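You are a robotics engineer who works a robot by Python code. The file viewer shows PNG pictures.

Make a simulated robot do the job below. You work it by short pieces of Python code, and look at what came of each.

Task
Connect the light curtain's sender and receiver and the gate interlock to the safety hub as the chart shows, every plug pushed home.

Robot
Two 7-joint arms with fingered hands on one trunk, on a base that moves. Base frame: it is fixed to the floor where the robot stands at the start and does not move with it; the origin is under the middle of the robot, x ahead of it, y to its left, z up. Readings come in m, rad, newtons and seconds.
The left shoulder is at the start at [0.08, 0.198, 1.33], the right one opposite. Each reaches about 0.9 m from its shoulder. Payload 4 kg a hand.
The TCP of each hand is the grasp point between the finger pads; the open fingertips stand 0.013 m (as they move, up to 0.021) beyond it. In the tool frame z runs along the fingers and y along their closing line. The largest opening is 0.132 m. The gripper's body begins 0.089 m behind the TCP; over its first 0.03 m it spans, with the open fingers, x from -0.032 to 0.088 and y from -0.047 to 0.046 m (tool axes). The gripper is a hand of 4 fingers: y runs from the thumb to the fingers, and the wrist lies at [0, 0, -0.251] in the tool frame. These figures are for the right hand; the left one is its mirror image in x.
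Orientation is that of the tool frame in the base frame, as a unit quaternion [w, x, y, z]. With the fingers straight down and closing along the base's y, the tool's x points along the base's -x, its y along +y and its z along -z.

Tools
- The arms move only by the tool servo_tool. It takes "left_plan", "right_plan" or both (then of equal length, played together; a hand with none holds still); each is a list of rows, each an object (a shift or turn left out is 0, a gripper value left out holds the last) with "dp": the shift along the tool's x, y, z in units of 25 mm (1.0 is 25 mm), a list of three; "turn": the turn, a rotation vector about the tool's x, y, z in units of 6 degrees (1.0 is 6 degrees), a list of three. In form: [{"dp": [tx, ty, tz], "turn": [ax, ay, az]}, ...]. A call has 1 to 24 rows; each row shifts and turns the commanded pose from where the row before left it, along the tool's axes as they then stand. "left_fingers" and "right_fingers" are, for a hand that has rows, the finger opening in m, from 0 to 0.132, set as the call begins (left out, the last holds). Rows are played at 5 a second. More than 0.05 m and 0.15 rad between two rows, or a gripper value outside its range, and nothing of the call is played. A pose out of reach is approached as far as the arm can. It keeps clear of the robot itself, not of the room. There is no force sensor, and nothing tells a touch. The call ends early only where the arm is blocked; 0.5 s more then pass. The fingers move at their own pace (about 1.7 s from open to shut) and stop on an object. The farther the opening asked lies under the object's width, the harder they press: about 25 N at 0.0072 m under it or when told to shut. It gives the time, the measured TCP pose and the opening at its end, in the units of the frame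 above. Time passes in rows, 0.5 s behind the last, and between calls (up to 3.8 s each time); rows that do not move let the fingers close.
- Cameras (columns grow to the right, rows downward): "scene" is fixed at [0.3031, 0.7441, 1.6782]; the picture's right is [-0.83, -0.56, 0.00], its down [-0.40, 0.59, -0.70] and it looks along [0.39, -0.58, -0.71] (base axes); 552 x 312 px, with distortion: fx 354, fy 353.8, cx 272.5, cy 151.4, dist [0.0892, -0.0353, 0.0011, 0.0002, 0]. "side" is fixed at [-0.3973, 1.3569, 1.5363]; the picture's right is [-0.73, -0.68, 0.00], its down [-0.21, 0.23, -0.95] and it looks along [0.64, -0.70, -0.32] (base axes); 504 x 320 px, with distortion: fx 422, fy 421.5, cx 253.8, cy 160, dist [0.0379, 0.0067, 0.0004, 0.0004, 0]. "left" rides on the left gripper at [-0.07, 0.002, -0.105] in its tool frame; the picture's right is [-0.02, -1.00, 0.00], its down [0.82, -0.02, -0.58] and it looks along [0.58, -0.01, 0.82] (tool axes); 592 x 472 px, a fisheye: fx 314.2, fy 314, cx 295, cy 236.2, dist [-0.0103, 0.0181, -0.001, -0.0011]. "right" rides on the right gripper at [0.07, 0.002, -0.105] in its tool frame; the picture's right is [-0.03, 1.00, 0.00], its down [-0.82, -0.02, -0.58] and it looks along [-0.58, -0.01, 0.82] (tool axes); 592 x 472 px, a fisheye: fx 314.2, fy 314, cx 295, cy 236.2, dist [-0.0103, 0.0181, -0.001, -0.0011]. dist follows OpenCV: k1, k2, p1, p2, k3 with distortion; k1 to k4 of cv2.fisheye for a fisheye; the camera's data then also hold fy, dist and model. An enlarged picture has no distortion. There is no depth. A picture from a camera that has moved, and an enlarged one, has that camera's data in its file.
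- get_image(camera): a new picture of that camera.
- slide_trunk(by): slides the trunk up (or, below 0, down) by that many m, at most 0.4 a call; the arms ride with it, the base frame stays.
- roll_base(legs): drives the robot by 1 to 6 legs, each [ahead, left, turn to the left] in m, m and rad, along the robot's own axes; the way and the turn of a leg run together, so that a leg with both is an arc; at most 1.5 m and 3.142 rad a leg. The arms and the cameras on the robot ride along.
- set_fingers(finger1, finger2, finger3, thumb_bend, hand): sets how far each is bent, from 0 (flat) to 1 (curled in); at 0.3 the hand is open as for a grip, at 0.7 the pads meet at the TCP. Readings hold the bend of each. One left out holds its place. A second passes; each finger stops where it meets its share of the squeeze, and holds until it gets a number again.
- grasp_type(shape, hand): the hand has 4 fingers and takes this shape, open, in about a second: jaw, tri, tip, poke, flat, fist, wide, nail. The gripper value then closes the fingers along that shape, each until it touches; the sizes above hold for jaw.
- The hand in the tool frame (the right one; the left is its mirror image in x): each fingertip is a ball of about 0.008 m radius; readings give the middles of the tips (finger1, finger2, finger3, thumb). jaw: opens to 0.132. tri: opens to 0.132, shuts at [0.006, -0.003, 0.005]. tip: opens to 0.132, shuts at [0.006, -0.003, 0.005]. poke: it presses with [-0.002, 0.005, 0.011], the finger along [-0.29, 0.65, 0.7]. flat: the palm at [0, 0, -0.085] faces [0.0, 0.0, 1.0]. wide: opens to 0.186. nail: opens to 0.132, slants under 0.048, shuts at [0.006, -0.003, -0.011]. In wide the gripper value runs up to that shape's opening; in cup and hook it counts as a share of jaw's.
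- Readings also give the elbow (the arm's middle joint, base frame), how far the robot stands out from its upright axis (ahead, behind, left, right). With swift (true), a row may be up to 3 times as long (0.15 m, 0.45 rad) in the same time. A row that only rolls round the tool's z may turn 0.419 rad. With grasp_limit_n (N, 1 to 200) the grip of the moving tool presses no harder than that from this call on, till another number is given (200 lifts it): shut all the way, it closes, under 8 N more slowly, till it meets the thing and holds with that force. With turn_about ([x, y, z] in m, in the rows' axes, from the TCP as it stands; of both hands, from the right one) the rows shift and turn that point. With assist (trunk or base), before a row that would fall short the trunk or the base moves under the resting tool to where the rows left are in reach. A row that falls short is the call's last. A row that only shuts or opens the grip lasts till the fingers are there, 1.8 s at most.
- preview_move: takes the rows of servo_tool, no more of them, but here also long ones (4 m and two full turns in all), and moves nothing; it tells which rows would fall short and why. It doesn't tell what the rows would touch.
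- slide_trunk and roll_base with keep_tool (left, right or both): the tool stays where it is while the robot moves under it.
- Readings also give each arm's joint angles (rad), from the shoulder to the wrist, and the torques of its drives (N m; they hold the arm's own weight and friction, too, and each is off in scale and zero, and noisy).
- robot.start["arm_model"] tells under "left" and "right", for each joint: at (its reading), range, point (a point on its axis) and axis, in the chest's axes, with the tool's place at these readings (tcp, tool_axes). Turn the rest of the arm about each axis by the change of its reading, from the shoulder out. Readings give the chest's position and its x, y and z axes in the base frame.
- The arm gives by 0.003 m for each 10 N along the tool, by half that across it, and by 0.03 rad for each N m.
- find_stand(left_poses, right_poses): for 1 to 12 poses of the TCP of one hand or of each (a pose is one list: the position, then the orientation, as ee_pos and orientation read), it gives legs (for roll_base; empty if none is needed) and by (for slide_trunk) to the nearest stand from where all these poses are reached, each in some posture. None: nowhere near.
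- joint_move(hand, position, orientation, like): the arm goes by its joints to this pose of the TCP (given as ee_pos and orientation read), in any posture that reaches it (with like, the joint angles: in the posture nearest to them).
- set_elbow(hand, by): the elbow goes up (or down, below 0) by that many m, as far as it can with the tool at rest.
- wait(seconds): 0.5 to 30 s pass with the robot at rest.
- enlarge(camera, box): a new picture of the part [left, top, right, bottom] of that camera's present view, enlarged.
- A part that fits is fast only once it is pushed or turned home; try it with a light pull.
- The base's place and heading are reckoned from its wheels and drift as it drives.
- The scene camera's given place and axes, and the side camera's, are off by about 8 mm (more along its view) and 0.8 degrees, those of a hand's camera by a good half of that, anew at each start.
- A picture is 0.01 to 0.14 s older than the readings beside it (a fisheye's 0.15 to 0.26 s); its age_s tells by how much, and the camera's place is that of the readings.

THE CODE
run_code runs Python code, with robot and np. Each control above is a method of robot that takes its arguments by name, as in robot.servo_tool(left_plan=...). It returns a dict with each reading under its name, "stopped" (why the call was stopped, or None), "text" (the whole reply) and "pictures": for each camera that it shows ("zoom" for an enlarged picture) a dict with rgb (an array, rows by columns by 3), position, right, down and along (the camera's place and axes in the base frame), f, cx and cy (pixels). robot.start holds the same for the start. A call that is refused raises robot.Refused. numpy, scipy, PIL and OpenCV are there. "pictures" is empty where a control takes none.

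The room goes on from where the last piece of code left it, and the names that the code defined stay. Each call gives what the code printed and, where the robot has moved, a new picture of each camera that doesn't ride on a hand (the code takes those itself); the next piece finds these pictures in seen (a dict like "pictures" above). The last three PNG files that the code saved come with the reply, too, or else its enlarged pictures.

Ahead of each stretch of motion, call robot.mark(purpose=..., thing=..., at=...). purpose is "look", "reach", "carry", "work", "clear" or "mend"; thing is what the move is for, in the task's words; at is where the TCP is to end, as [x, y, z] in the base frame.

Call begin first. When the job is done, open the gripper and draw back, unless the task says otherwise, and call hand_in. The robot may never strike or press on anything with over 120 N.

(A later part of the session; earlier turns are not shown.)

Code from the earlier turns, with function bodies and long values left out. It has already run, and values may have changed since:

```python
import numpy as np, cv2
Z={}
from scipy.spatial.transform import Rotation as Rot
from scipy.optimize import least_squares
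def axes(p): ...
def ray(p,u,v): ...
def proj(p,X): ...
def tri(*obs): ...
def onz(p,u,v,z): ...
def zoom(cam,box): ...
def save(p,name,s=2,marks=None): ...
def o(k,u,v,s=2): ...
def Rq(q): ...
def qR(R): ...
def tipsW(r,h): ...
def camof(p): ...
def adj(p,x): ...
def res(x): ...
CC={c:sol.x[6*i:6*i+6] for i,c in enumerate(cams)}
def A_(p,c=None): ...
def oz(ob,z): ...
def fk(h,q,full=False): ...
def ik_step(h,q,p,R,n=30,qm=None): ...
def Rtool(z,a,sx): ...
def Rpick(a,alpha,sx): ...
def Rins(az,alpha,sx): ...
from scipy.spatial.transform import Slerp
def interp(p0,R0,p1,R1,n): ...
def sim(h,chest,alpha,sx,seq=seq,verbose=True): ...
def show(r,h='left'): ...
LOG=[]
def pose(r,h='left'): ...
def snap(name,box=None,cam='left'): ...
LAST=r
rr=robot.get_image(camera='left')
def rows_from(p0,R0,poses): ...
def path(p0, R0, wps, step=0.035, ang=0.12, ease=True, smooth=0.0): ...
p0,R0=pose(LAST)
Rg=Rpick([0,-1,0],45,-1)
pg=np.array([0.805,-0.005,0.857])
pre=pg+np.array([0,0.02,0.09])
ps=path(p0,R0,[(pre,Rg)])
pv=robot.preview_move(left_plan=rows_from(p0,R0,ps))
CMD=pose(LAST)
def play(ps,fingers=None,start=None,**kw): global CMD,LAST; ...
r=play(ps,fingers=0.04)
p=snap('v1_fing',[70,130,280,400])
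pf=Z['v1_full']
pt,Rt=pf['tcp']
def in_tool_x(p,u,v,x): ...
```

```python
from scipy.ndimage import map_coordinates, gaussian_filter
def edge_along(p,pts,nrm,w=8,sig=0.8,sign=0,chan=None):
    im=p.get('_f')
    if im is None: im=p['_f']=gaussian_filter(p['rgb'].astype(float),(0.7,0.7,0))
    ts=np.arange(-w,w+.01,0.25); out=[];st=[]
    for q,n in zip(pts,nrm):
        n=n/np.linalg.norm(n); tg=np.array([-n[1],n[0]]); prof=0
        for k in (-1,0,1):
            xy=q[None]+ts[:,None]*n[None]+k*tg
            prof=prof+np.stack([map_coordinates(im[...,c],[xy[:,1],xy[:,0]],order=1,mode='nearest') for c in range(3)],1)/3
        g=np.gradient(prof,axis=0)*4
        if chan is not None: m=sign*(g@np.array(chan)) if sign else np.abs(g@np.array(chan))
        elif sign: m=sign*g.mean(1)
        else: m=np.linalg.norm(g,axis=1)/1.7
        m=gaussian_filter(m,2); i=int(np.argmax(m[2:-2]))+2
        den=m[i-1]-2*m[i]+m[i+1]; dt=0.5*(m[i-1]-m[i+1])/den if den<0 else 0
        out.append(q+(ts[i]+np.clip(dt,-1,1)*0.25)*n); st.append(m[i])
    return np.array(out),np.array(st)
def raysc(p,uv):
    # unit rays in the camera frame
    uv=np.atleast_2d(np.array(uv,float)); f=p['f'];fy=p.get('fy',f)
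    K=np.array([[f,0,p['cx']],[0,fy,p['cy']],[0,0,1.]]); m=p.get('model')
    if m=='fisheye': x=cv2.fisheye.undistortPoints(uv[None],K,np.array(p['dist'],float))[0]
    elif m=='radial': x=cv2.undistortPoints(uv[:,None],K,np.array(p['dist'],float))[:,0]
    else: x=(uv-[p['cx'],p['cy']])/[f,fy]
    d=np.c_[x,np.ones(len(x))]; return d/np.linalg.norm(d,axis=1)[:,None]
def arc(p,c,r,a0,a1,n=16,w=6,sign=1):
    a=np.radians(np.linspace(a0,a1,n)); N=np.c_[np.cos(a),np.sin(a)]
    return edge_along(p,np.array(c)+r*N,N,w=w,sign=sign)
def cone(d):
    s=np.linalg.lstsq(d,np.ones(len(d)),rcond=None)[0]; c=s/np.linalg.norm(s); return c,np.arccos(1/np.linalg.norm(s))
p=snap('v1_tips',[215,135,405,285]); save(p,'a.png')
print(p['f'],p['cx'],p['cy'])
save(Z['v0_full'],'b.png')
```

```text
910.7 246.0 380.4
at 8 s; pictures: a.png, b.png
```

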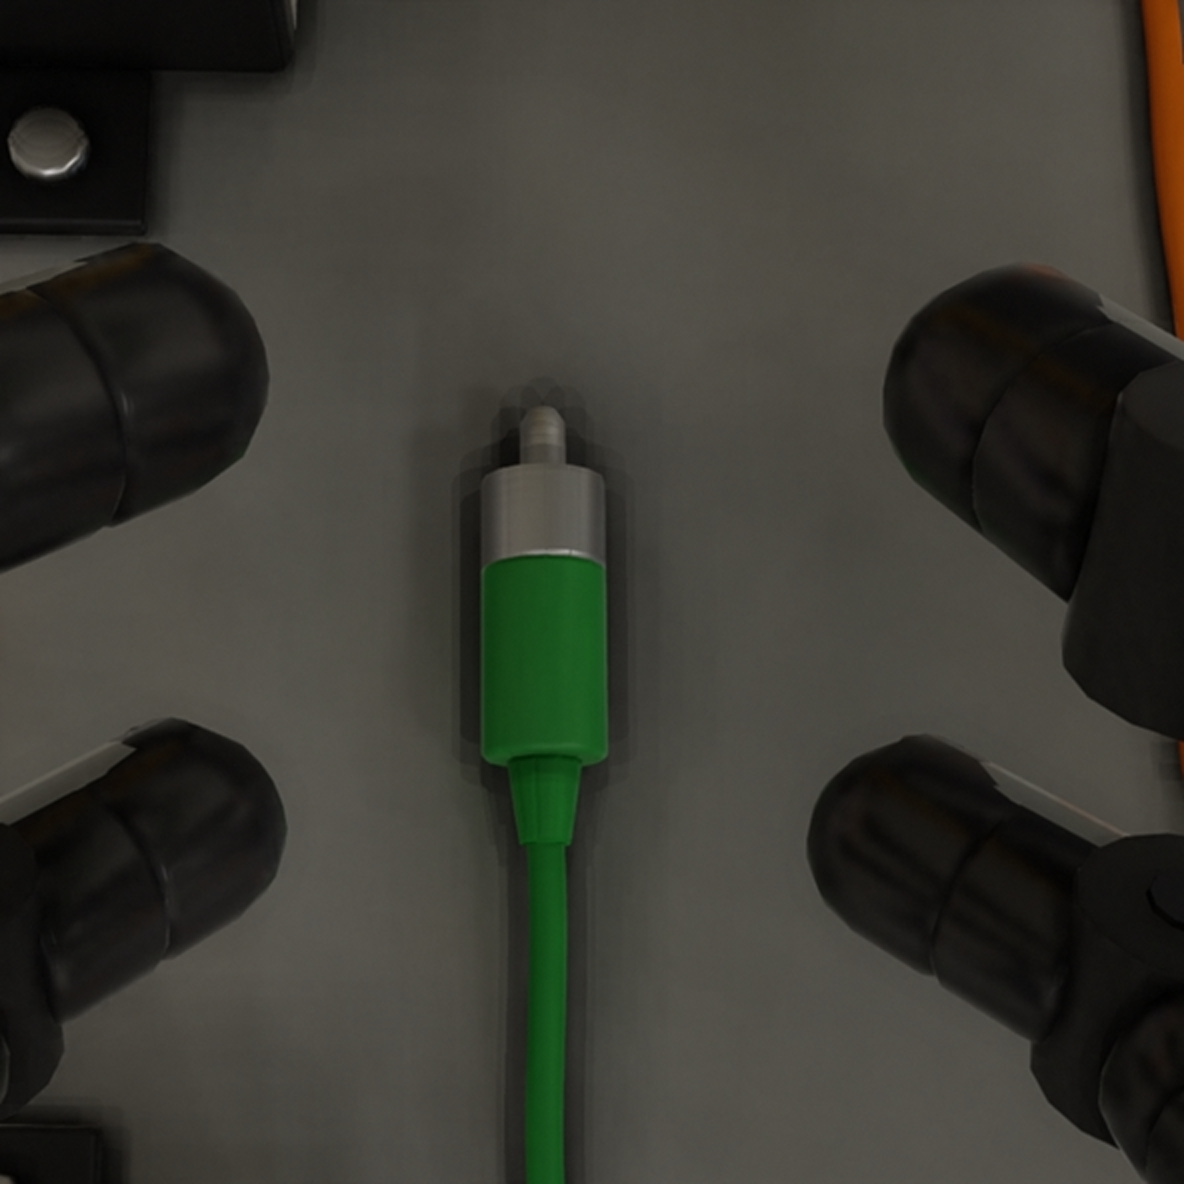

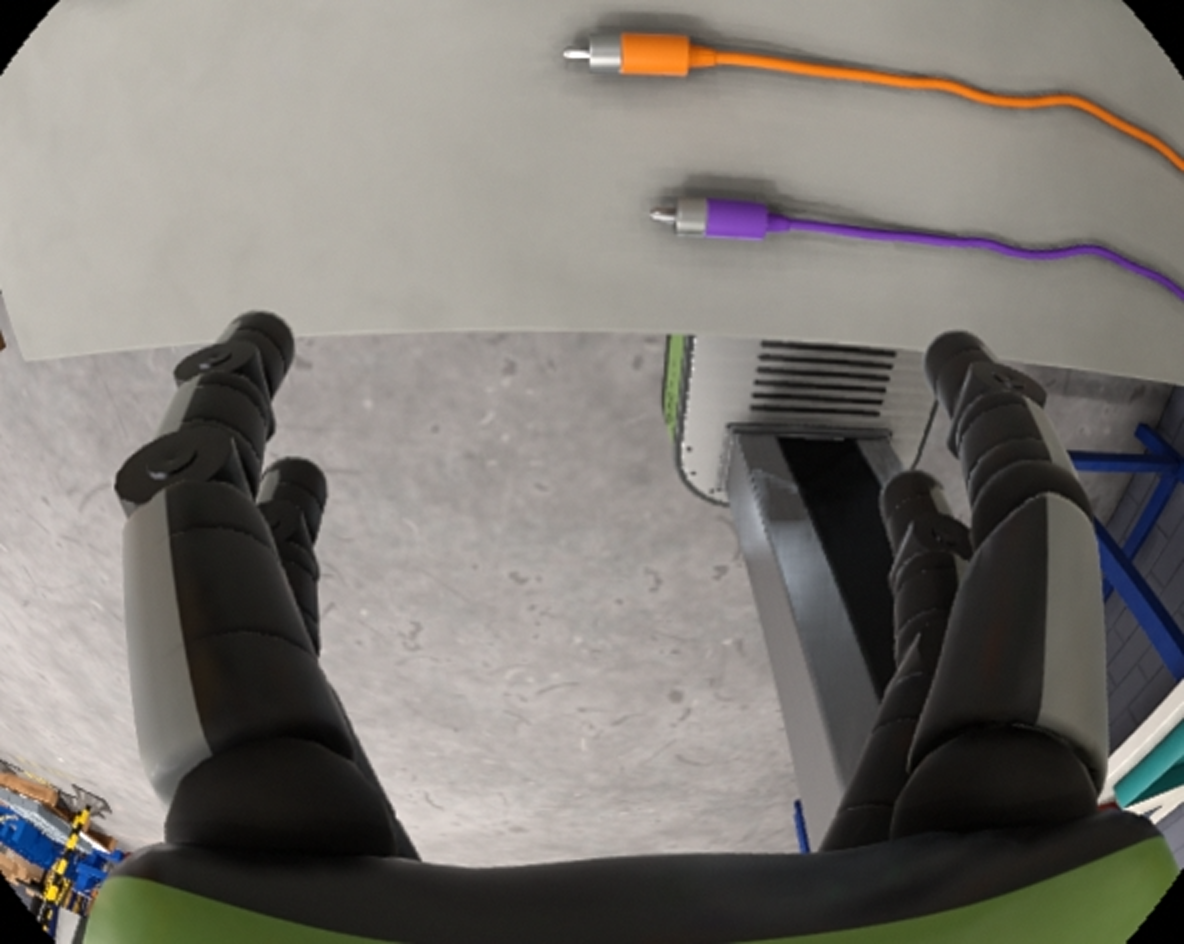

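```python
def u2(u,v): return np.array([(u+.5)/2-.5,(v+.5)/2-.5])
balls=[]
allm=[]
p=Z['v1_tips']
for c,r_,a0,a1,X in [((137,378),130,-85,55,[-0.018,0.028,0.005]),((1016,392),130,130,265,[-0.018,-0.028,0.005]),((178,826),107,-85,55,[0.018,0.028,0.005]),((916,842),107,130,265,[0.018,-0.028,0.005])]:
    e,s=arc(p,u2(*c),r_/2,a0,a1,n=24); d=raysc(p,e); cc,al=cone(d); balls.append((d,np.array(X))); allm+=list(e)
    print(cc,np.degrees(al),0.008/np.sin(al))
save(p,'a.png',marks=allm); allm=[]
p=Z['v0_full']
for c,r_,a0,a1,X in [((260,345),34,-140,20,[-0.018,0.074,0.005]),((959,366),34,160,320,[-0.018,-0.074,0.005]),((296,487),30,-140,20,[0.018,0.074,0.005]),((912,500),30,170,320,[0.018,-0.074,0.005])]:
    e,s=arc(p,u2(*c),r_/2,a0,a1,n=14,w=3); d=raysc(p,e); cc,al=cone(d); balls.append((d,np.array(X))); allm+=list(e)
    print(cc,np.degrees(al),0.008/np.sin(al))
save(p,'b.png',marks=allm)
# nominal mount
CP=np.array([-0.07,0.002,-0.105]); CA=axes(dict(right=[-0.0245,-0.9997,0.0003],down=[0.8163,-0.0201,-0.5773],along=[0.5771,-0.0139,0.8165]))
for k in ('v0_full','v1_full'):
    pt,Rt=Z[k]['tcp']; print(Rt.T@(Z[k]['position']-pt),axes(Z[k])@Rt)
def mount(x): return CP+x[:3], CA@Rot.from_rotvec(x[3:6]).as_matrix().T
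def res_b(x):
    cp,ca=mount(x); r=list(x[:3]/0.004)+list(x[3:6]/0.007); r.append((x[6]-0.008)/0.0003)
    for i,(d,X) in enumerate(balls):
        dx=x[7+3*i:10+3*i]; r+=list(dx/0.0003)
        c=ca@(X+dx-cp); D=np.linalg.norm(c)
        r+=list((np.arccos(d@c/D)-np.arcsin(x[6]/D))*D/0.0003)
    return np.array(r)
sb=least_squares(res_b,np.r_[np.zeros(6),0.008,np.zeros(24)]); print(sb.cost,sb.x[:7],np.degrees(sb.x[3:6])); print(sb.x[7:].reshape(-1,3)*1e3)
print(np.sqrt(np.diag(np.linalg.inv(sb.jac.T@sb.jac)))[:7])
```

```text
[-0.1851 -0.2039  0.9613] 3.7548931402666224 0.12215913669247745
[ 0.2675 -0.1902  0.9446] 3.6435809266767802 0.1258858607239896
[-0.1695  0.0368  0.9848] 3.2477134264057606 0.14121066815879316
[0.2249 0.0444 0.9734] 3.191271897641816 0.14370549865226928
[-0.4995 -0.1915  0.8449] 3.0531298296166653 0.15020102553863854
[ 0.5478 -0.164   0.8204] 2.84267245217614 0.16131100092669814
[-0.4561  0.0285  0.8895] 3.071028486012966 0.1493264507766147
[0.4918 0.042  0.8697] 2.669678449881047 0.17175556675188308
[-0.0703  0.0002 -0.1045] [[-0.0252 -0.9997  0.0001]
 [ 0.8171 -0.0207 -0.5761]
 [ 0.5759 -0.0144  0.8174]]
[-0.0696  0.0017 -0.1057] [[-0.0245 -0.9997  0.0003]
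 [ 0.8163 -0.0201 -0.5773]
 [ 0.5771 -0.0139  0.8165]]
35.65121179045418 [ 0.0049  0.0045  0.0005  0.0006 -0.0053 -0.001   0.0078] [ 0.0353 -0.3038 -0.0556]
[[-0.0934 -0.4105  0.0594]
 [-0.1364  0.1461  0.0775]
 [ 0.1521 -0.1247 -0.109 ]
 [ 0.2219  0.5113 -0.0606]
 [-0.0423  0.0194  0.041 ]
 [-0.1868  0.0182  0.1705]
 [-0.0109  0.0059 -0.0399]
 [ 0.0682 -0.191  -0.1415]]
[0.0007 0.0006 0.0005 0.0041 0.0058 0.0025 0.0001]
at 8 s; pictures: a.png, b.png
```

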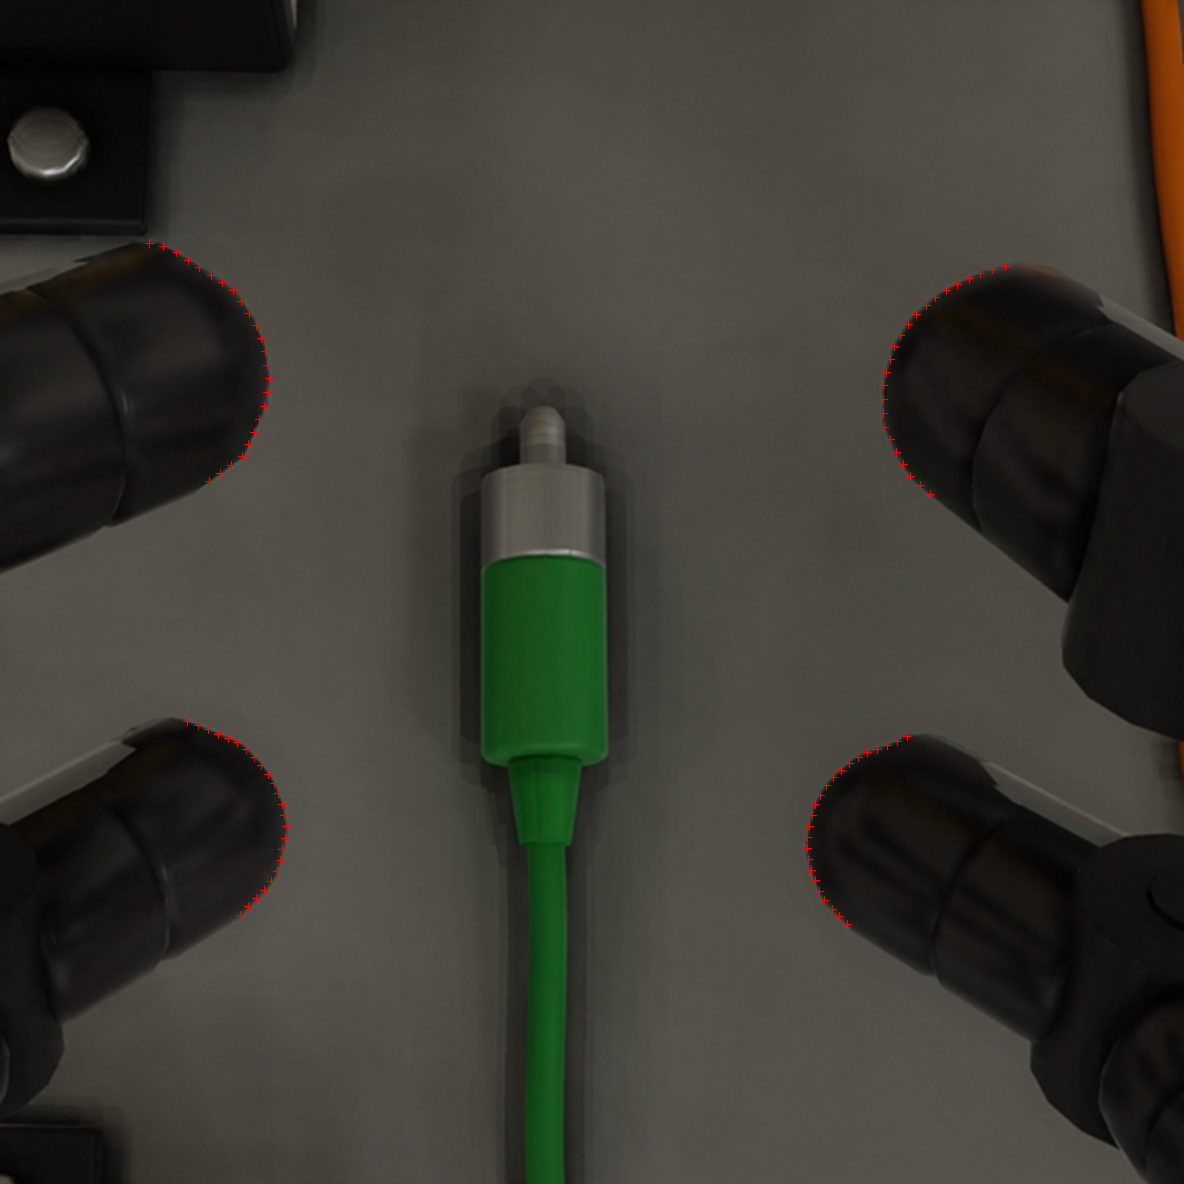

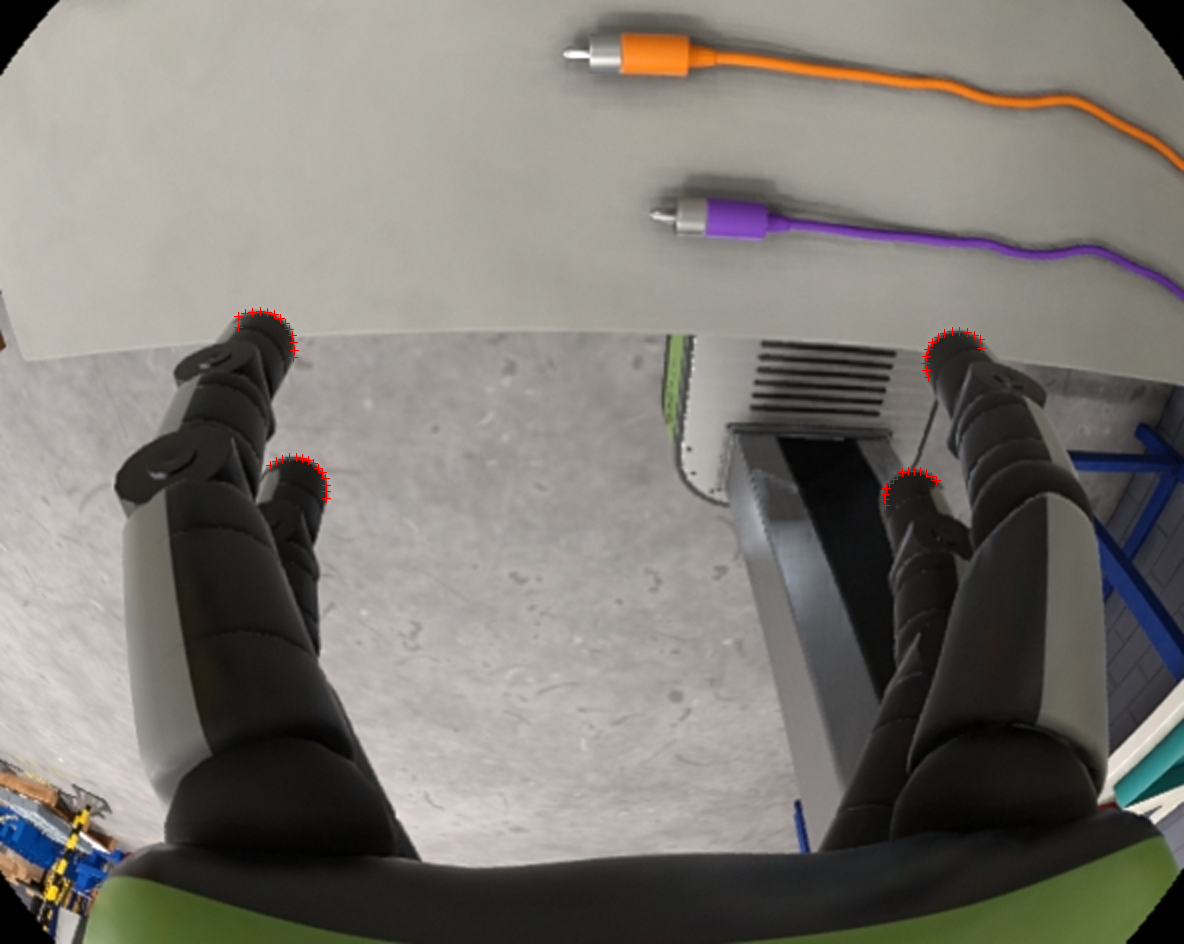

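```python
MX=sb.x[:6].copy()
def tcp_of(p):
    Rt=axes(p).T@CA; return np.array(p['position'])-Rt@CP,Rt
def hand(p,mx=None):
    cp,ca=mount(MX if mx is None else mx); pt,Rt=tcp_of(p); q=dict(p)
    q['position']=pt+Rt@cp; q['right'],q['down'],q['along']=ca@Rt.T; return q
def cal(p):
    if p.get('cam')=='left': return hand(p)
    return adj(p,CC[p.get('cam') or camof(p)])
PL=dict(R=0.0078,s1=0.0112,L=0.0345,pin=0.0098,rp=0.0028)
def perp(a,v):
    w=v-np.dot(v,a)*a; return w/np.linalg.norm(w)
def plug_pts(q,Fc,a,srange=(0.002,0.031),phi=65,ns=14):
    # predicted silhouette and colour boundary in picture q (calibrated)
    o_=np.array(q['position']); w=o_-Fc; w=w-np.dot(w,a)*a; D=np.linalg.norm(w); w/=D; n=np.cross(a,w); R=PL['R']
    c=R/D; s_=np.sqrt(1-c*c); ss=np.linspace(*srange,ns); out={}
    for sg,k in ((1,'s+'),(-1,'s-')):
        X=Fc-ss[:,None]*a+R*(c*w+sg*s_*n); uv=proj(q,X); out[k]=(uv,proj(q,X+sg*1e-4*n)-uv)
    ph=np.radians(np.linspace(-phi,phi,17)); X=Fc-PL['s1']*a+R*(np.cos(ph)[:,None]*w+np.sin(ph)[:,None]*n)
    uv=proj(q,X); out['cb']=(uv,proj(q,X-1e-4*a)-uv)
    out['marks']=proj(q,np.array([Fc+PL['pin']*a,Fc+R*w,Fc-PL['L']*a+R*w,Fc]))
    return out
CH=dict(g=[-0.5,1,-0.5],o=[1,0,-1],p=[0.3,-1,0.7])
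def plug_edges(p,q,Fc,a,col,w=8,srange=(0.014,0.031),ring=(0.002,0.010),phi=65):
    m=plug_pts(q,Fc,a,srange,phi); E={}
    for k in ('s+','s-'): E[k]=edge_along(p,*m[k],w=w,sign=-1,chan=CH[col])[0]
    if ring:
        m2=plug_pts(q,Fc,a,ring,ns=8)
        for k in ('s+','s-'): E['r'+k]=edge_along(p,*m2[k],w=min(w,3))[0]
    E['cb']=edge_along(p,*m['cb'],w=w,sign=1,chan=CH[col])[0]
    return E
def plug_res(q,E,Fc,a,R,s1):
    o_=np.array(q['position']); A=axes(q); r=[]
    for k,uv in E.items():
        d=raysc(q,uv)@A
        if k!='cb':
            n=np.cross(d,a); n/=np.linalg.norm(n,axis=1)[:,None]; r+=list(np.abs(n@(Fc-o_))-R)
        else:
            C=Fc-s1*a; op=(o_-C)-np.dot(o_-C,a)*a; dp=d-np.outer(d@a,a)
            A2=(dp*dp).sum(1); B=dp@op; Cq=op@op-R*R; t=(-B-np.sqrt(np.maximum(B*B-A2*Cq,1e-12)))/A2
            r+=list(((o_+t[:,None]*d-C)@a)*np.sqrt(A2)*0.7)
    return np.array(r)
def fit_plug(p,Fc,a,col,ws=(14,6,4),zfix=None,prior=None,ring=None,srange=(0.014,0.031),phi=65,out='a.png',verbose=True):
    q=cal(p); Fc=np.array(Fc,float); a=np.array(a,float); a/=np.linalg.norm(a)
    for w in ws:
        E=plug_edges(p,q,Fc,a,col,w,srange,ring if w==ws[-1] else None,phi); e1=perp(a,np.array([.3,.5,.8])); e2=np.cross(a,e1)
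        def un(x): 
            aa=a+x[3]*e1+x[4]*e2; return Fc+x[:3],aa/np.linalg.norm(aa)
        def rs(x):
            F_,a_=un(x); r=list(plug_res(q,E,F_,a_,PL['R'],PL['s1'])/0.00005)
            if zfix is not None: r+=[(F_[2]-zfix)/0.00002,a_[2]/0.0005]
            r+=list(x[3:5]/0.1)
            if prior is not None: r+=list(prior(F_,a_))
            return np.array(r)
        s=least_squares(rs,np.zeros(5),loss='soft_l1',x_scale=[1e-3]*3+[0.02]*2); Fc,a=un(s.x)
    rms=np.sqrt(np.mean(plug_res(q,E,Fc,a,PL['R'],PL['s1'])**2))
    if verbose: print('plug face',Fc,'axis',a,'rms mm',round(rms*1e3,3))
    if out: save(p,out,marks=np.vstack(list(E.values())+[plug_pts(q,Fc,a)['marks']]))
    return Fc,a,E
q=hand(Z['v1_plug'])
Fg=onz(q,*u2(587,290),0.856); print(Fg)
Fg,ag,E1=fit_plug(Z['v1_plug'],Fg,[0,-1,0],'g',ring=(0.002,0.01))
q=hand(Z['v0_plugs']); Fo=onz(q,*u2(172,352),0.856)
Fo,ao,E0=fit_plug(Z['v0_plugs'],Fo,[0,1,0],'o',out='b.png')
Fp=onz(q,*u2(458,1054),0.856)
Fp,ap,E0p=fit_plug(Z['v0_plugs'],Fp,[0,1,0],'p',out='c.png')
print('rcv',onz(hand(Z['v1_rcv']),*u2(623,642),0.884))
```

```text
[ 0.8038 -0.029   0.856 ]
plug face [ 0.8036 -0.0311  0.8487] axis [ 0.0224 -0.9994  0.0251] rms mm 0.019
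plug face [0.7182 0.3724 0.846 ] axis [-0.0289  0.9996 -0.0019] rms mm 0.007
plug face [0.655  0.3369 0.8426] axis [-0.0068  1.     -0.0019] rms mm 0.012
rcv [ 0.8674 -0.107   0.884 ]
at 8 s; pictures: a.png, b.png, c.png
```

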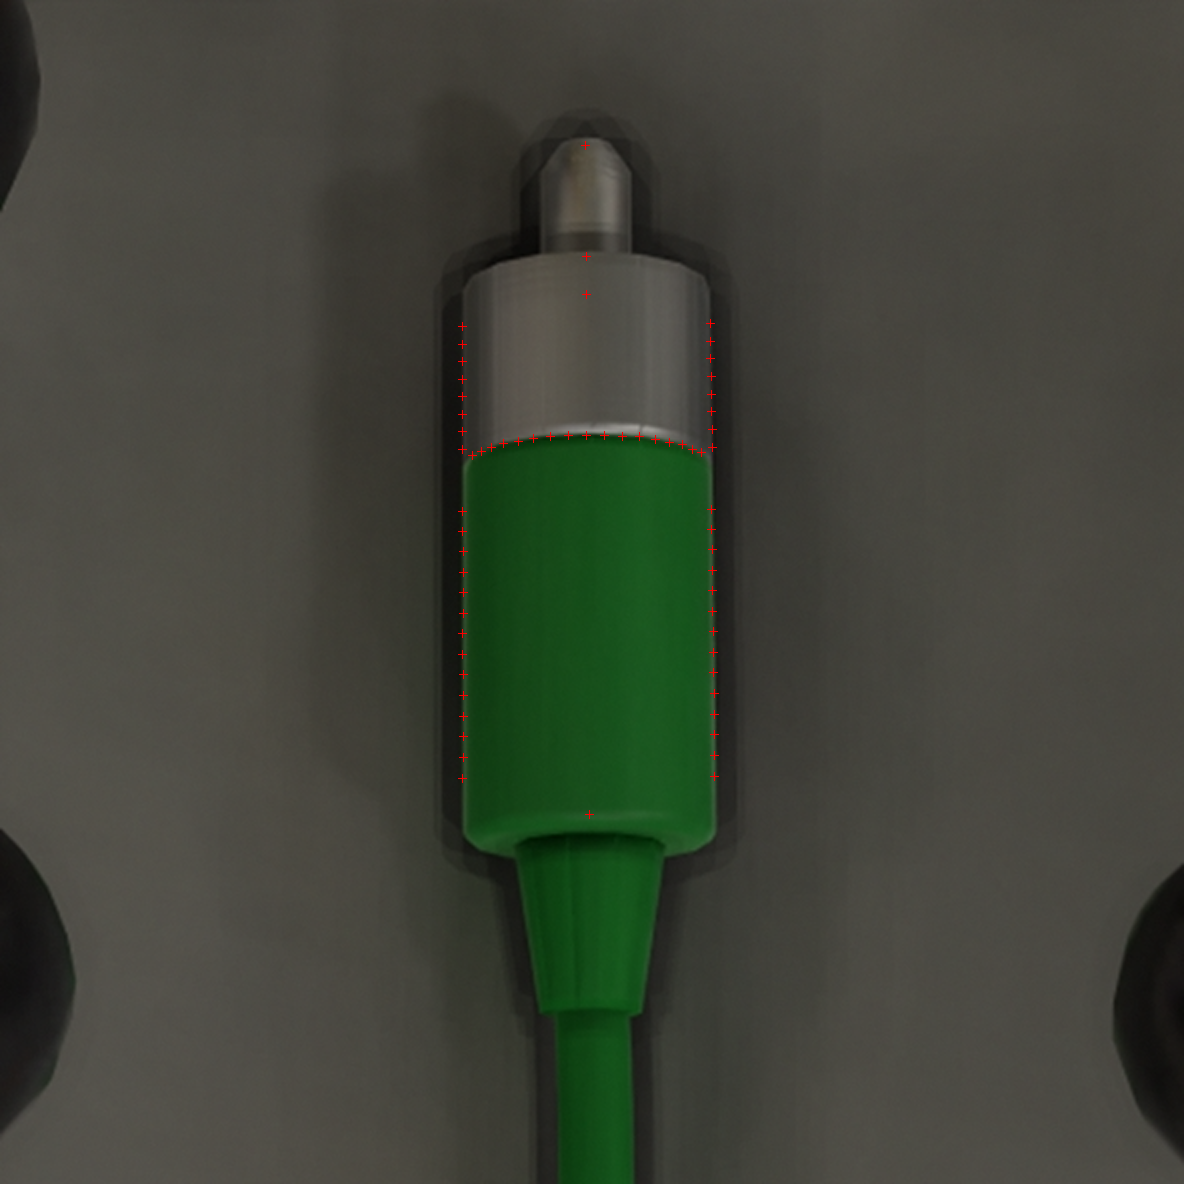

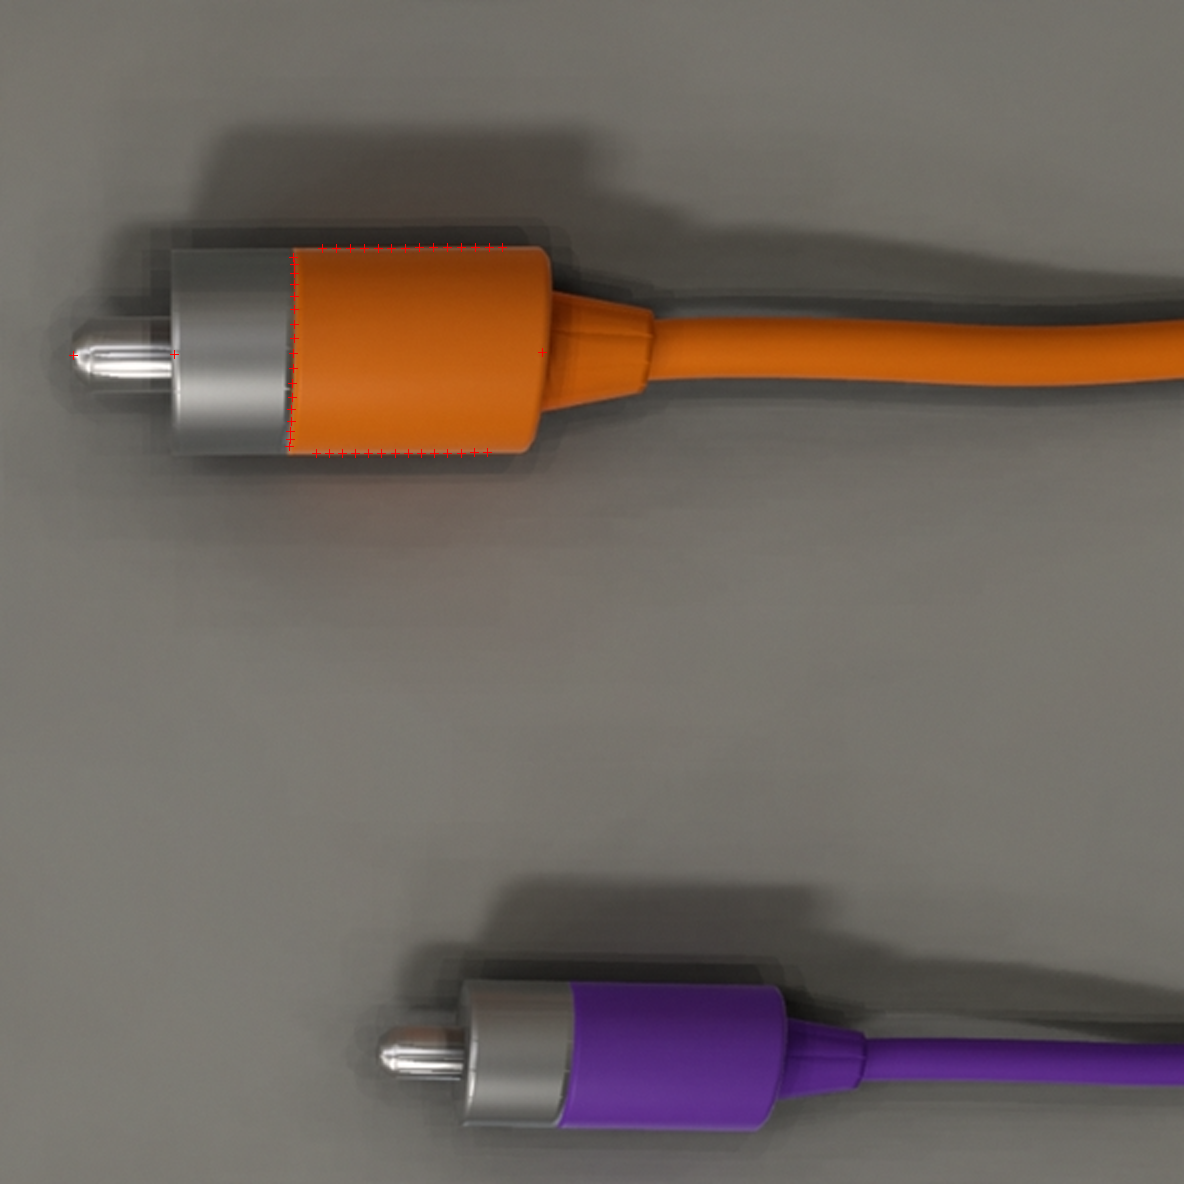

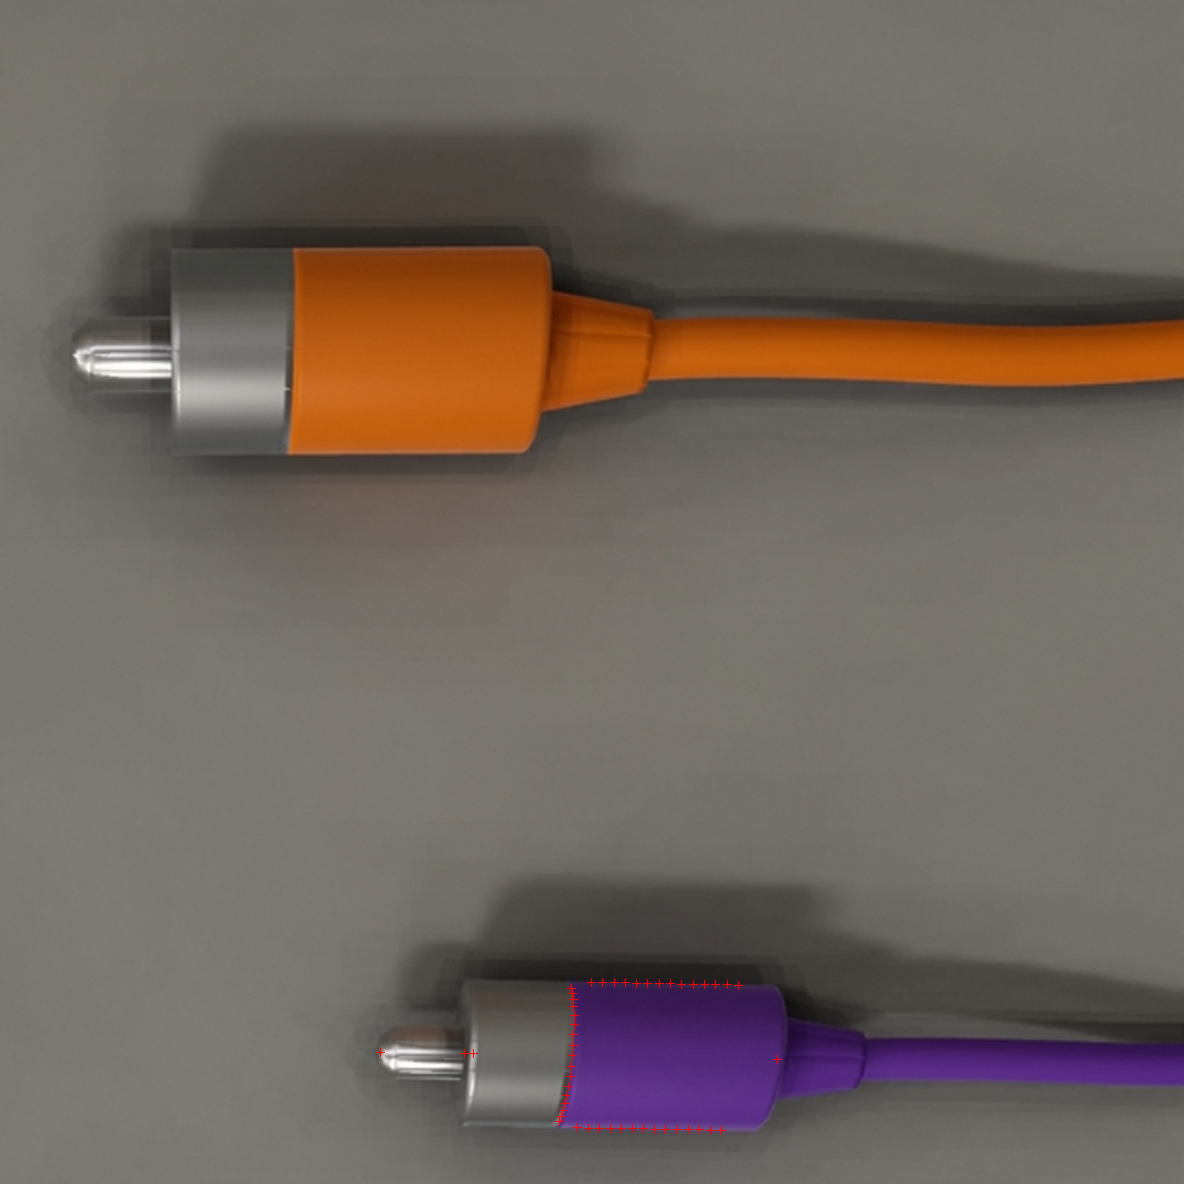

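```python
PL=dict(R=0.0075,s1=0.011,L=0.034,pin=0.0095,rp=0.00275)
Fg,ag,E1=fit_plug(Z['v1_plug'],Fg,ag,'g',ring=(0.002,0.01),out=None)
PINCH=np.array([0.018,0,0.005]); ALPHA=57; SG=0.0295
def grasp_pose(Fc,a,zc,alpha=ALPHA,s=SG,dz=0.0012):
    a=np.array([a[0],a[1],0.]);a/=np.linalg.norm(a); R=Rpick(a,alpha,-1)
    pp=np.array([Fc[0],Fc[1],zc+dz])-s*a
    return pp-R@PINCH,R
pg,Rg=grasp_pose(Fg,ag,0.856)
tgt=pg+[0,0,0.022]; print(pg,tgt)
robot.mark(purpose='reach',thing='green lead, right plug',at=pg.tolist())
ps=path(*CMD,[(tgt,Rg)],step=0.02,ang=0.07)
r=play(ps,fingers=0.03); print(r['left_fingertips'])
p=snap('v2_full'); save(p,'b.png')
def snap_at(name,X,half=50,cam='left'):
    pf=robot.get_image(camera=cam)['pictures'][cam]; pf['cam']=cam
    u,v=proj(cal(pf),X); Hh,W=pf['rgb'].shape[:2]
    hx=half; hy=half if cam=='left' else half*Hh/W
    u=np.clip(u,hx,W-hx); v=np.clip(v,hy,Hh-hy)
    return snap(name,[u-hx,v-hy,u+hx,v+hy],cam)
p=snap_at('v2_plug',Fg-0.015*ag,60)
F2,a2,E2=fit_plug(p,Fg,ag,'g',ws=(25,8,4),ring=(0.002,0.01))
```

```text
plug face [ 0.8039 -0.0285  0.8572] axis [ 0.0226 -0.9994  0.0248] rms mm 0.018
[ 0.8034 -0.0046  0.875 ] [ 0.8034 -0.0046  0.897 ]
t 9.5 stopped None pos [ 0.8043 -0.0041  0.8984] err mm [0.9 0.5 1.4] rot err deg [ 0.17 -0.03 -0.17] w 0.0307
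   q [0.026, 0.082, 0.635, 0.899, 1.628, -1.948, 0.663] tau [0.56, 17.34, 10.68, 7.24, 0.73, 0.5, -0.08] chest [0.2651, -0.0028, 1.3315]
[[-0.0184, 0.0224, 0.0054], [0.0185, 0.0218, 0.0054], [0.0186, -0.023, 0.0048], [-0.0179, -0.0226, 0.005]]
plug face [ 0.8053 -0.0292  0.8556] axis [ 0.0229 -0.9994  0.0268] rms mm 0.017
at 10 s; pictures: scene, side, b.png, a.png
```

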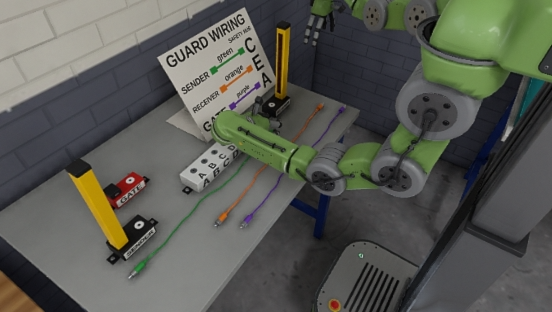

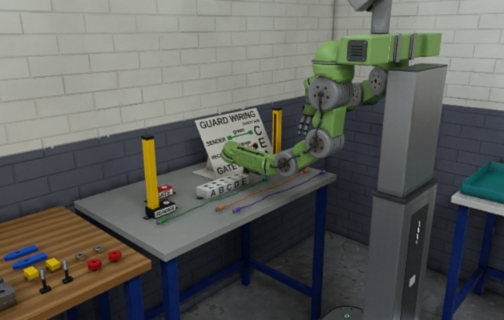

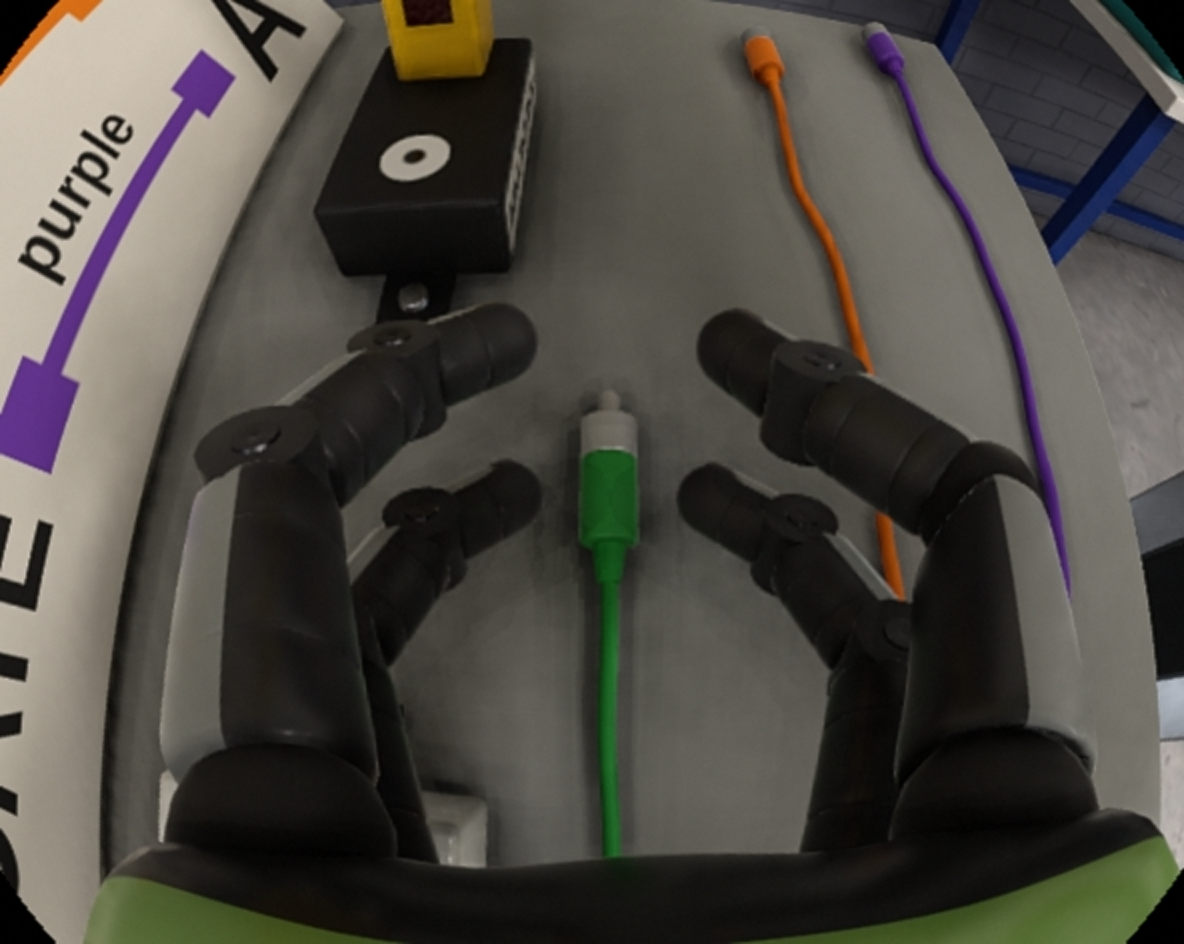

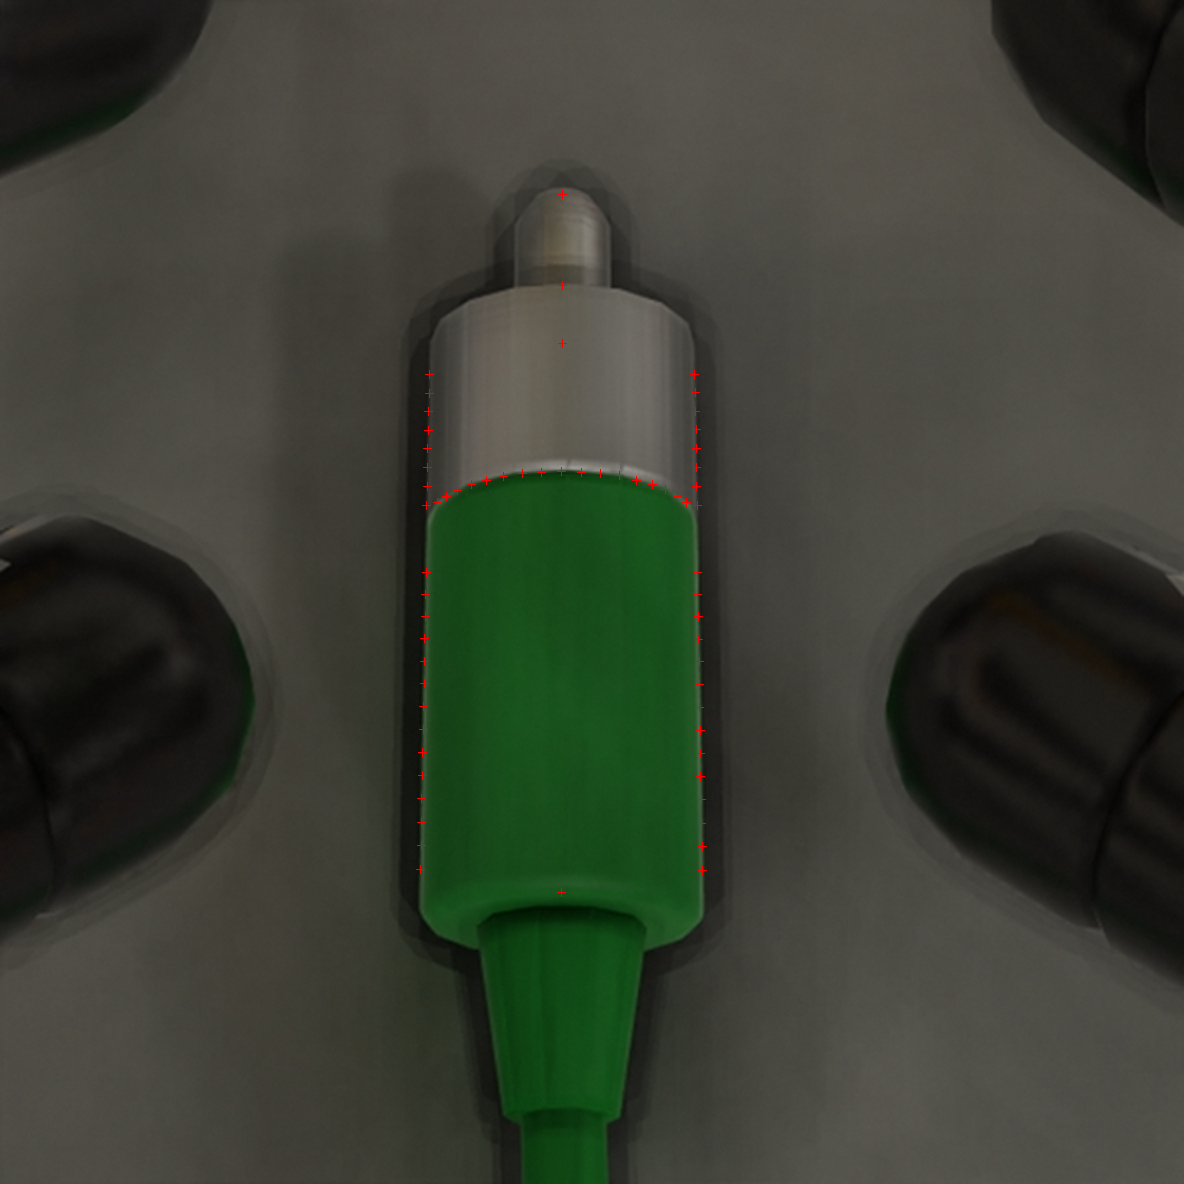

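```python
def disc_edges(p,q,C,Rd,w=8,a0=0,a1=360,n=36,sign=0):
    an=np.radians(np.linspace(a0,a1,n,endpoint=(a1-a0)<360)); D=np.c_[np.cos(an),np.sin(an),0*an]; T=np.c_[-np.sin(an),np.cos(an),0*an]
    uv=proj(q,C+Rd*D); tg=proj(q,C+Rd*D+1e-4*T)-uv; nr=np.c_[tg[:,1],-tg[:,0]]
    out=proj(q,C+(Rd+1e-4)*D)-uv; nr*=np.sign((nr*out).sum(1))[:,None]
    return edge_along(p,uv,nr,w=w,sign=sign)[0]
def disc_res(q,E,C,Rd):
    o_=np.array(q['position']); d=raysc(q,E)@axes(q); t=(C[2]-o_[2])/d[:,2]; X=o_+t[:,None]*d-C
    rr=np.hypot(X[:,0],X[:,1]); D=X/rr[:,None]; T=np.c_[-D[:,1],D[:,0],0*rr]; nn=np.cross(d,T); nn/=np.linalg.norm(nn,axis=1)[:,None]
    return (rr-Rd)*np.abs((nn*D).sum(1))
def fit_disc(p,C,Rd=0.011,ws=(16,6,3),a0=0,a1=360,sign=0,freeR=True,out=None):
    q=cal(p); C=np.array(C,float)
    for w in ws:
        E=disc_edges(p,q,C,Rd,w,a0,a1,sign=sign)
        if freeR:
            s=least_squares(lambda x:disc_res(q,E,np.array([x[0],x[1],C[2]]),x[2])/5e-5,[C[0],C[1],Rd],loss='soft_l1',x_scale=1e-3); C[:2]=s.x[:2];Rd=s.x[2]
        else:
            s=least_squares(lambda x:disc_res(q,E,x,Rd)/5e-5,C,loss='soft_l1',x_scale=1e-3); C=s.x
    print('disc',C,'R mm',round(Rd*1e3,3),'rms mm',round(np.sqrt(np.mean(disc_res(q,E,C,Rd)**2))*1e3,3))
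    if out: save(p,out,marks=np.vstack([E,proj(q,C)]))
    return C,Rd,E
p=snap_at('v2_rcv',[0.8674,-0.107,0.884],50)
C1,Rd1,_=fit_disc(Z['v1_rcv'],[0.8674,-0.107,0.884],sign=-1)
C2,Rd2,_=fit_disc(Z['v2_rcv'],[0.8674,-0.107,0.884],sign=-1,out='a.png')
q1,q2=hand(Z['v1_rcv']),hand(Z['v2_rcv'])
print(tri((q1,*proj(q1,C1)),(q2,*proj(q2,C2))))
print(tcp_of(Z['v2_plug'])[0],pose(LAST)[0],tcp_of(Z['v2_rcv'])[0])
```

```text
disc [ 0.8674 -0.1071  0.884 ] R mm 11.297 rms mm 0.051
disc [ 0.8683 -0.1066  0.884 ] R mm 11.233 rms mm 0.065
(array([ 0.8679, -0.107 ,  0.8838]), [0.0005, 0.0005])
[ 0.8057 -0.0047  0.8973] [ 0.8043 -0.0041  0.8984] [ 0.8057 -0.0047  0.8973]
at 10 s; pictures: a.png
```

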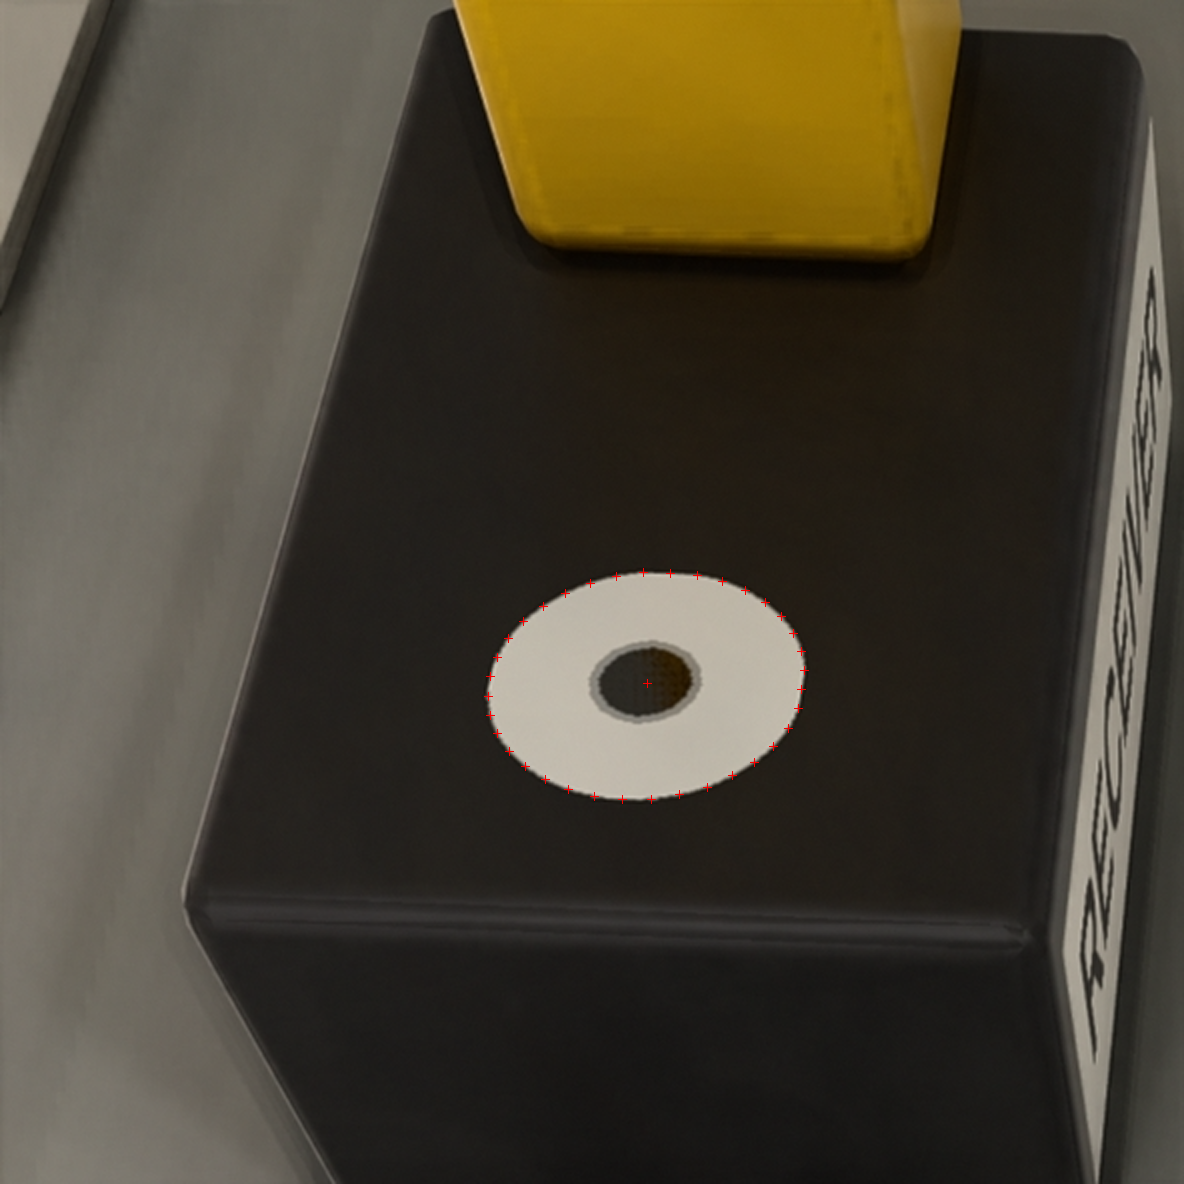

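```python
pg,Rg=grasp_pose(F2,a2,0.8556+0.0003)
pt,Rt=tcp_of(Z['v2_plug']); d=pg-pt; print(d)
tgt=CMD[0]+d
ps=path(*CMD,[(tgt,Rg)],step=0.008)
r=play(ps)
p=snap_at('v3_plug',F2-0.02*a2,70)
F3,a3,E3=fit_plug(p,F2,a2,'g',ws=(20,8,4),ring=(0.002,0.01))
def in_tool(p,X,a=None):
    pt,Rt=tcp_of(p)
    return (Rt.T@(X-pt)) if a is None else (Rt.T@(X-pt),Rt.T@a)
def pinch_rel(p,Fc,a):
    Ft,at=in_tool(p,Fc,a); v=PINCH-Ft; s=-np.dot(v,at); off=v+s*at; n=np.cross([0,1,0],at)
    print('in tool: face',Ft,'axis',at,'theta',round(np.degrees(np.arctan2(-at[0],at[2])),1),'| pinch s mm',round(s*1e3,1),'off y',round(off[1]*1e3,1),'off n',round(np.dot(off,n)*1e3,1),n)
    return Ft,at
pinch_rel(p,F3,a3)
```

```text
[-0.001  -0.0006 -0.0224]
t 10.8 stopped None pos [ 0.8043 -0.0052  0.8775] err mm [1.9 0.  2.9] rot err deg [ 0.17 -0.03 -0.19] w 0.0307
   q [0.023, 0.106, 0.581, 0.866, 1.602, -1.897, 0.59] tau [0.05, 16.14, 8.86, 6.11, 0.16, 0.19, -0.17] chest [0.2644, -0.0028, 1.3316]
plug face [ 0.8037 -0.0284  0.8561] axis [ 0.0228 -0.9993  0.031 ] rms mm 0.022
in tool: face [ 0.0047 -0.0008  0.0307] axis [-0.5721  0.0034  0.8202] theta 34.9 | pinch s mm 28.7 off y 0.9 off n -3.8 [ 0.8202 -0.      0.5721]
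at 11 s; pictures: scene, side, a.png
```

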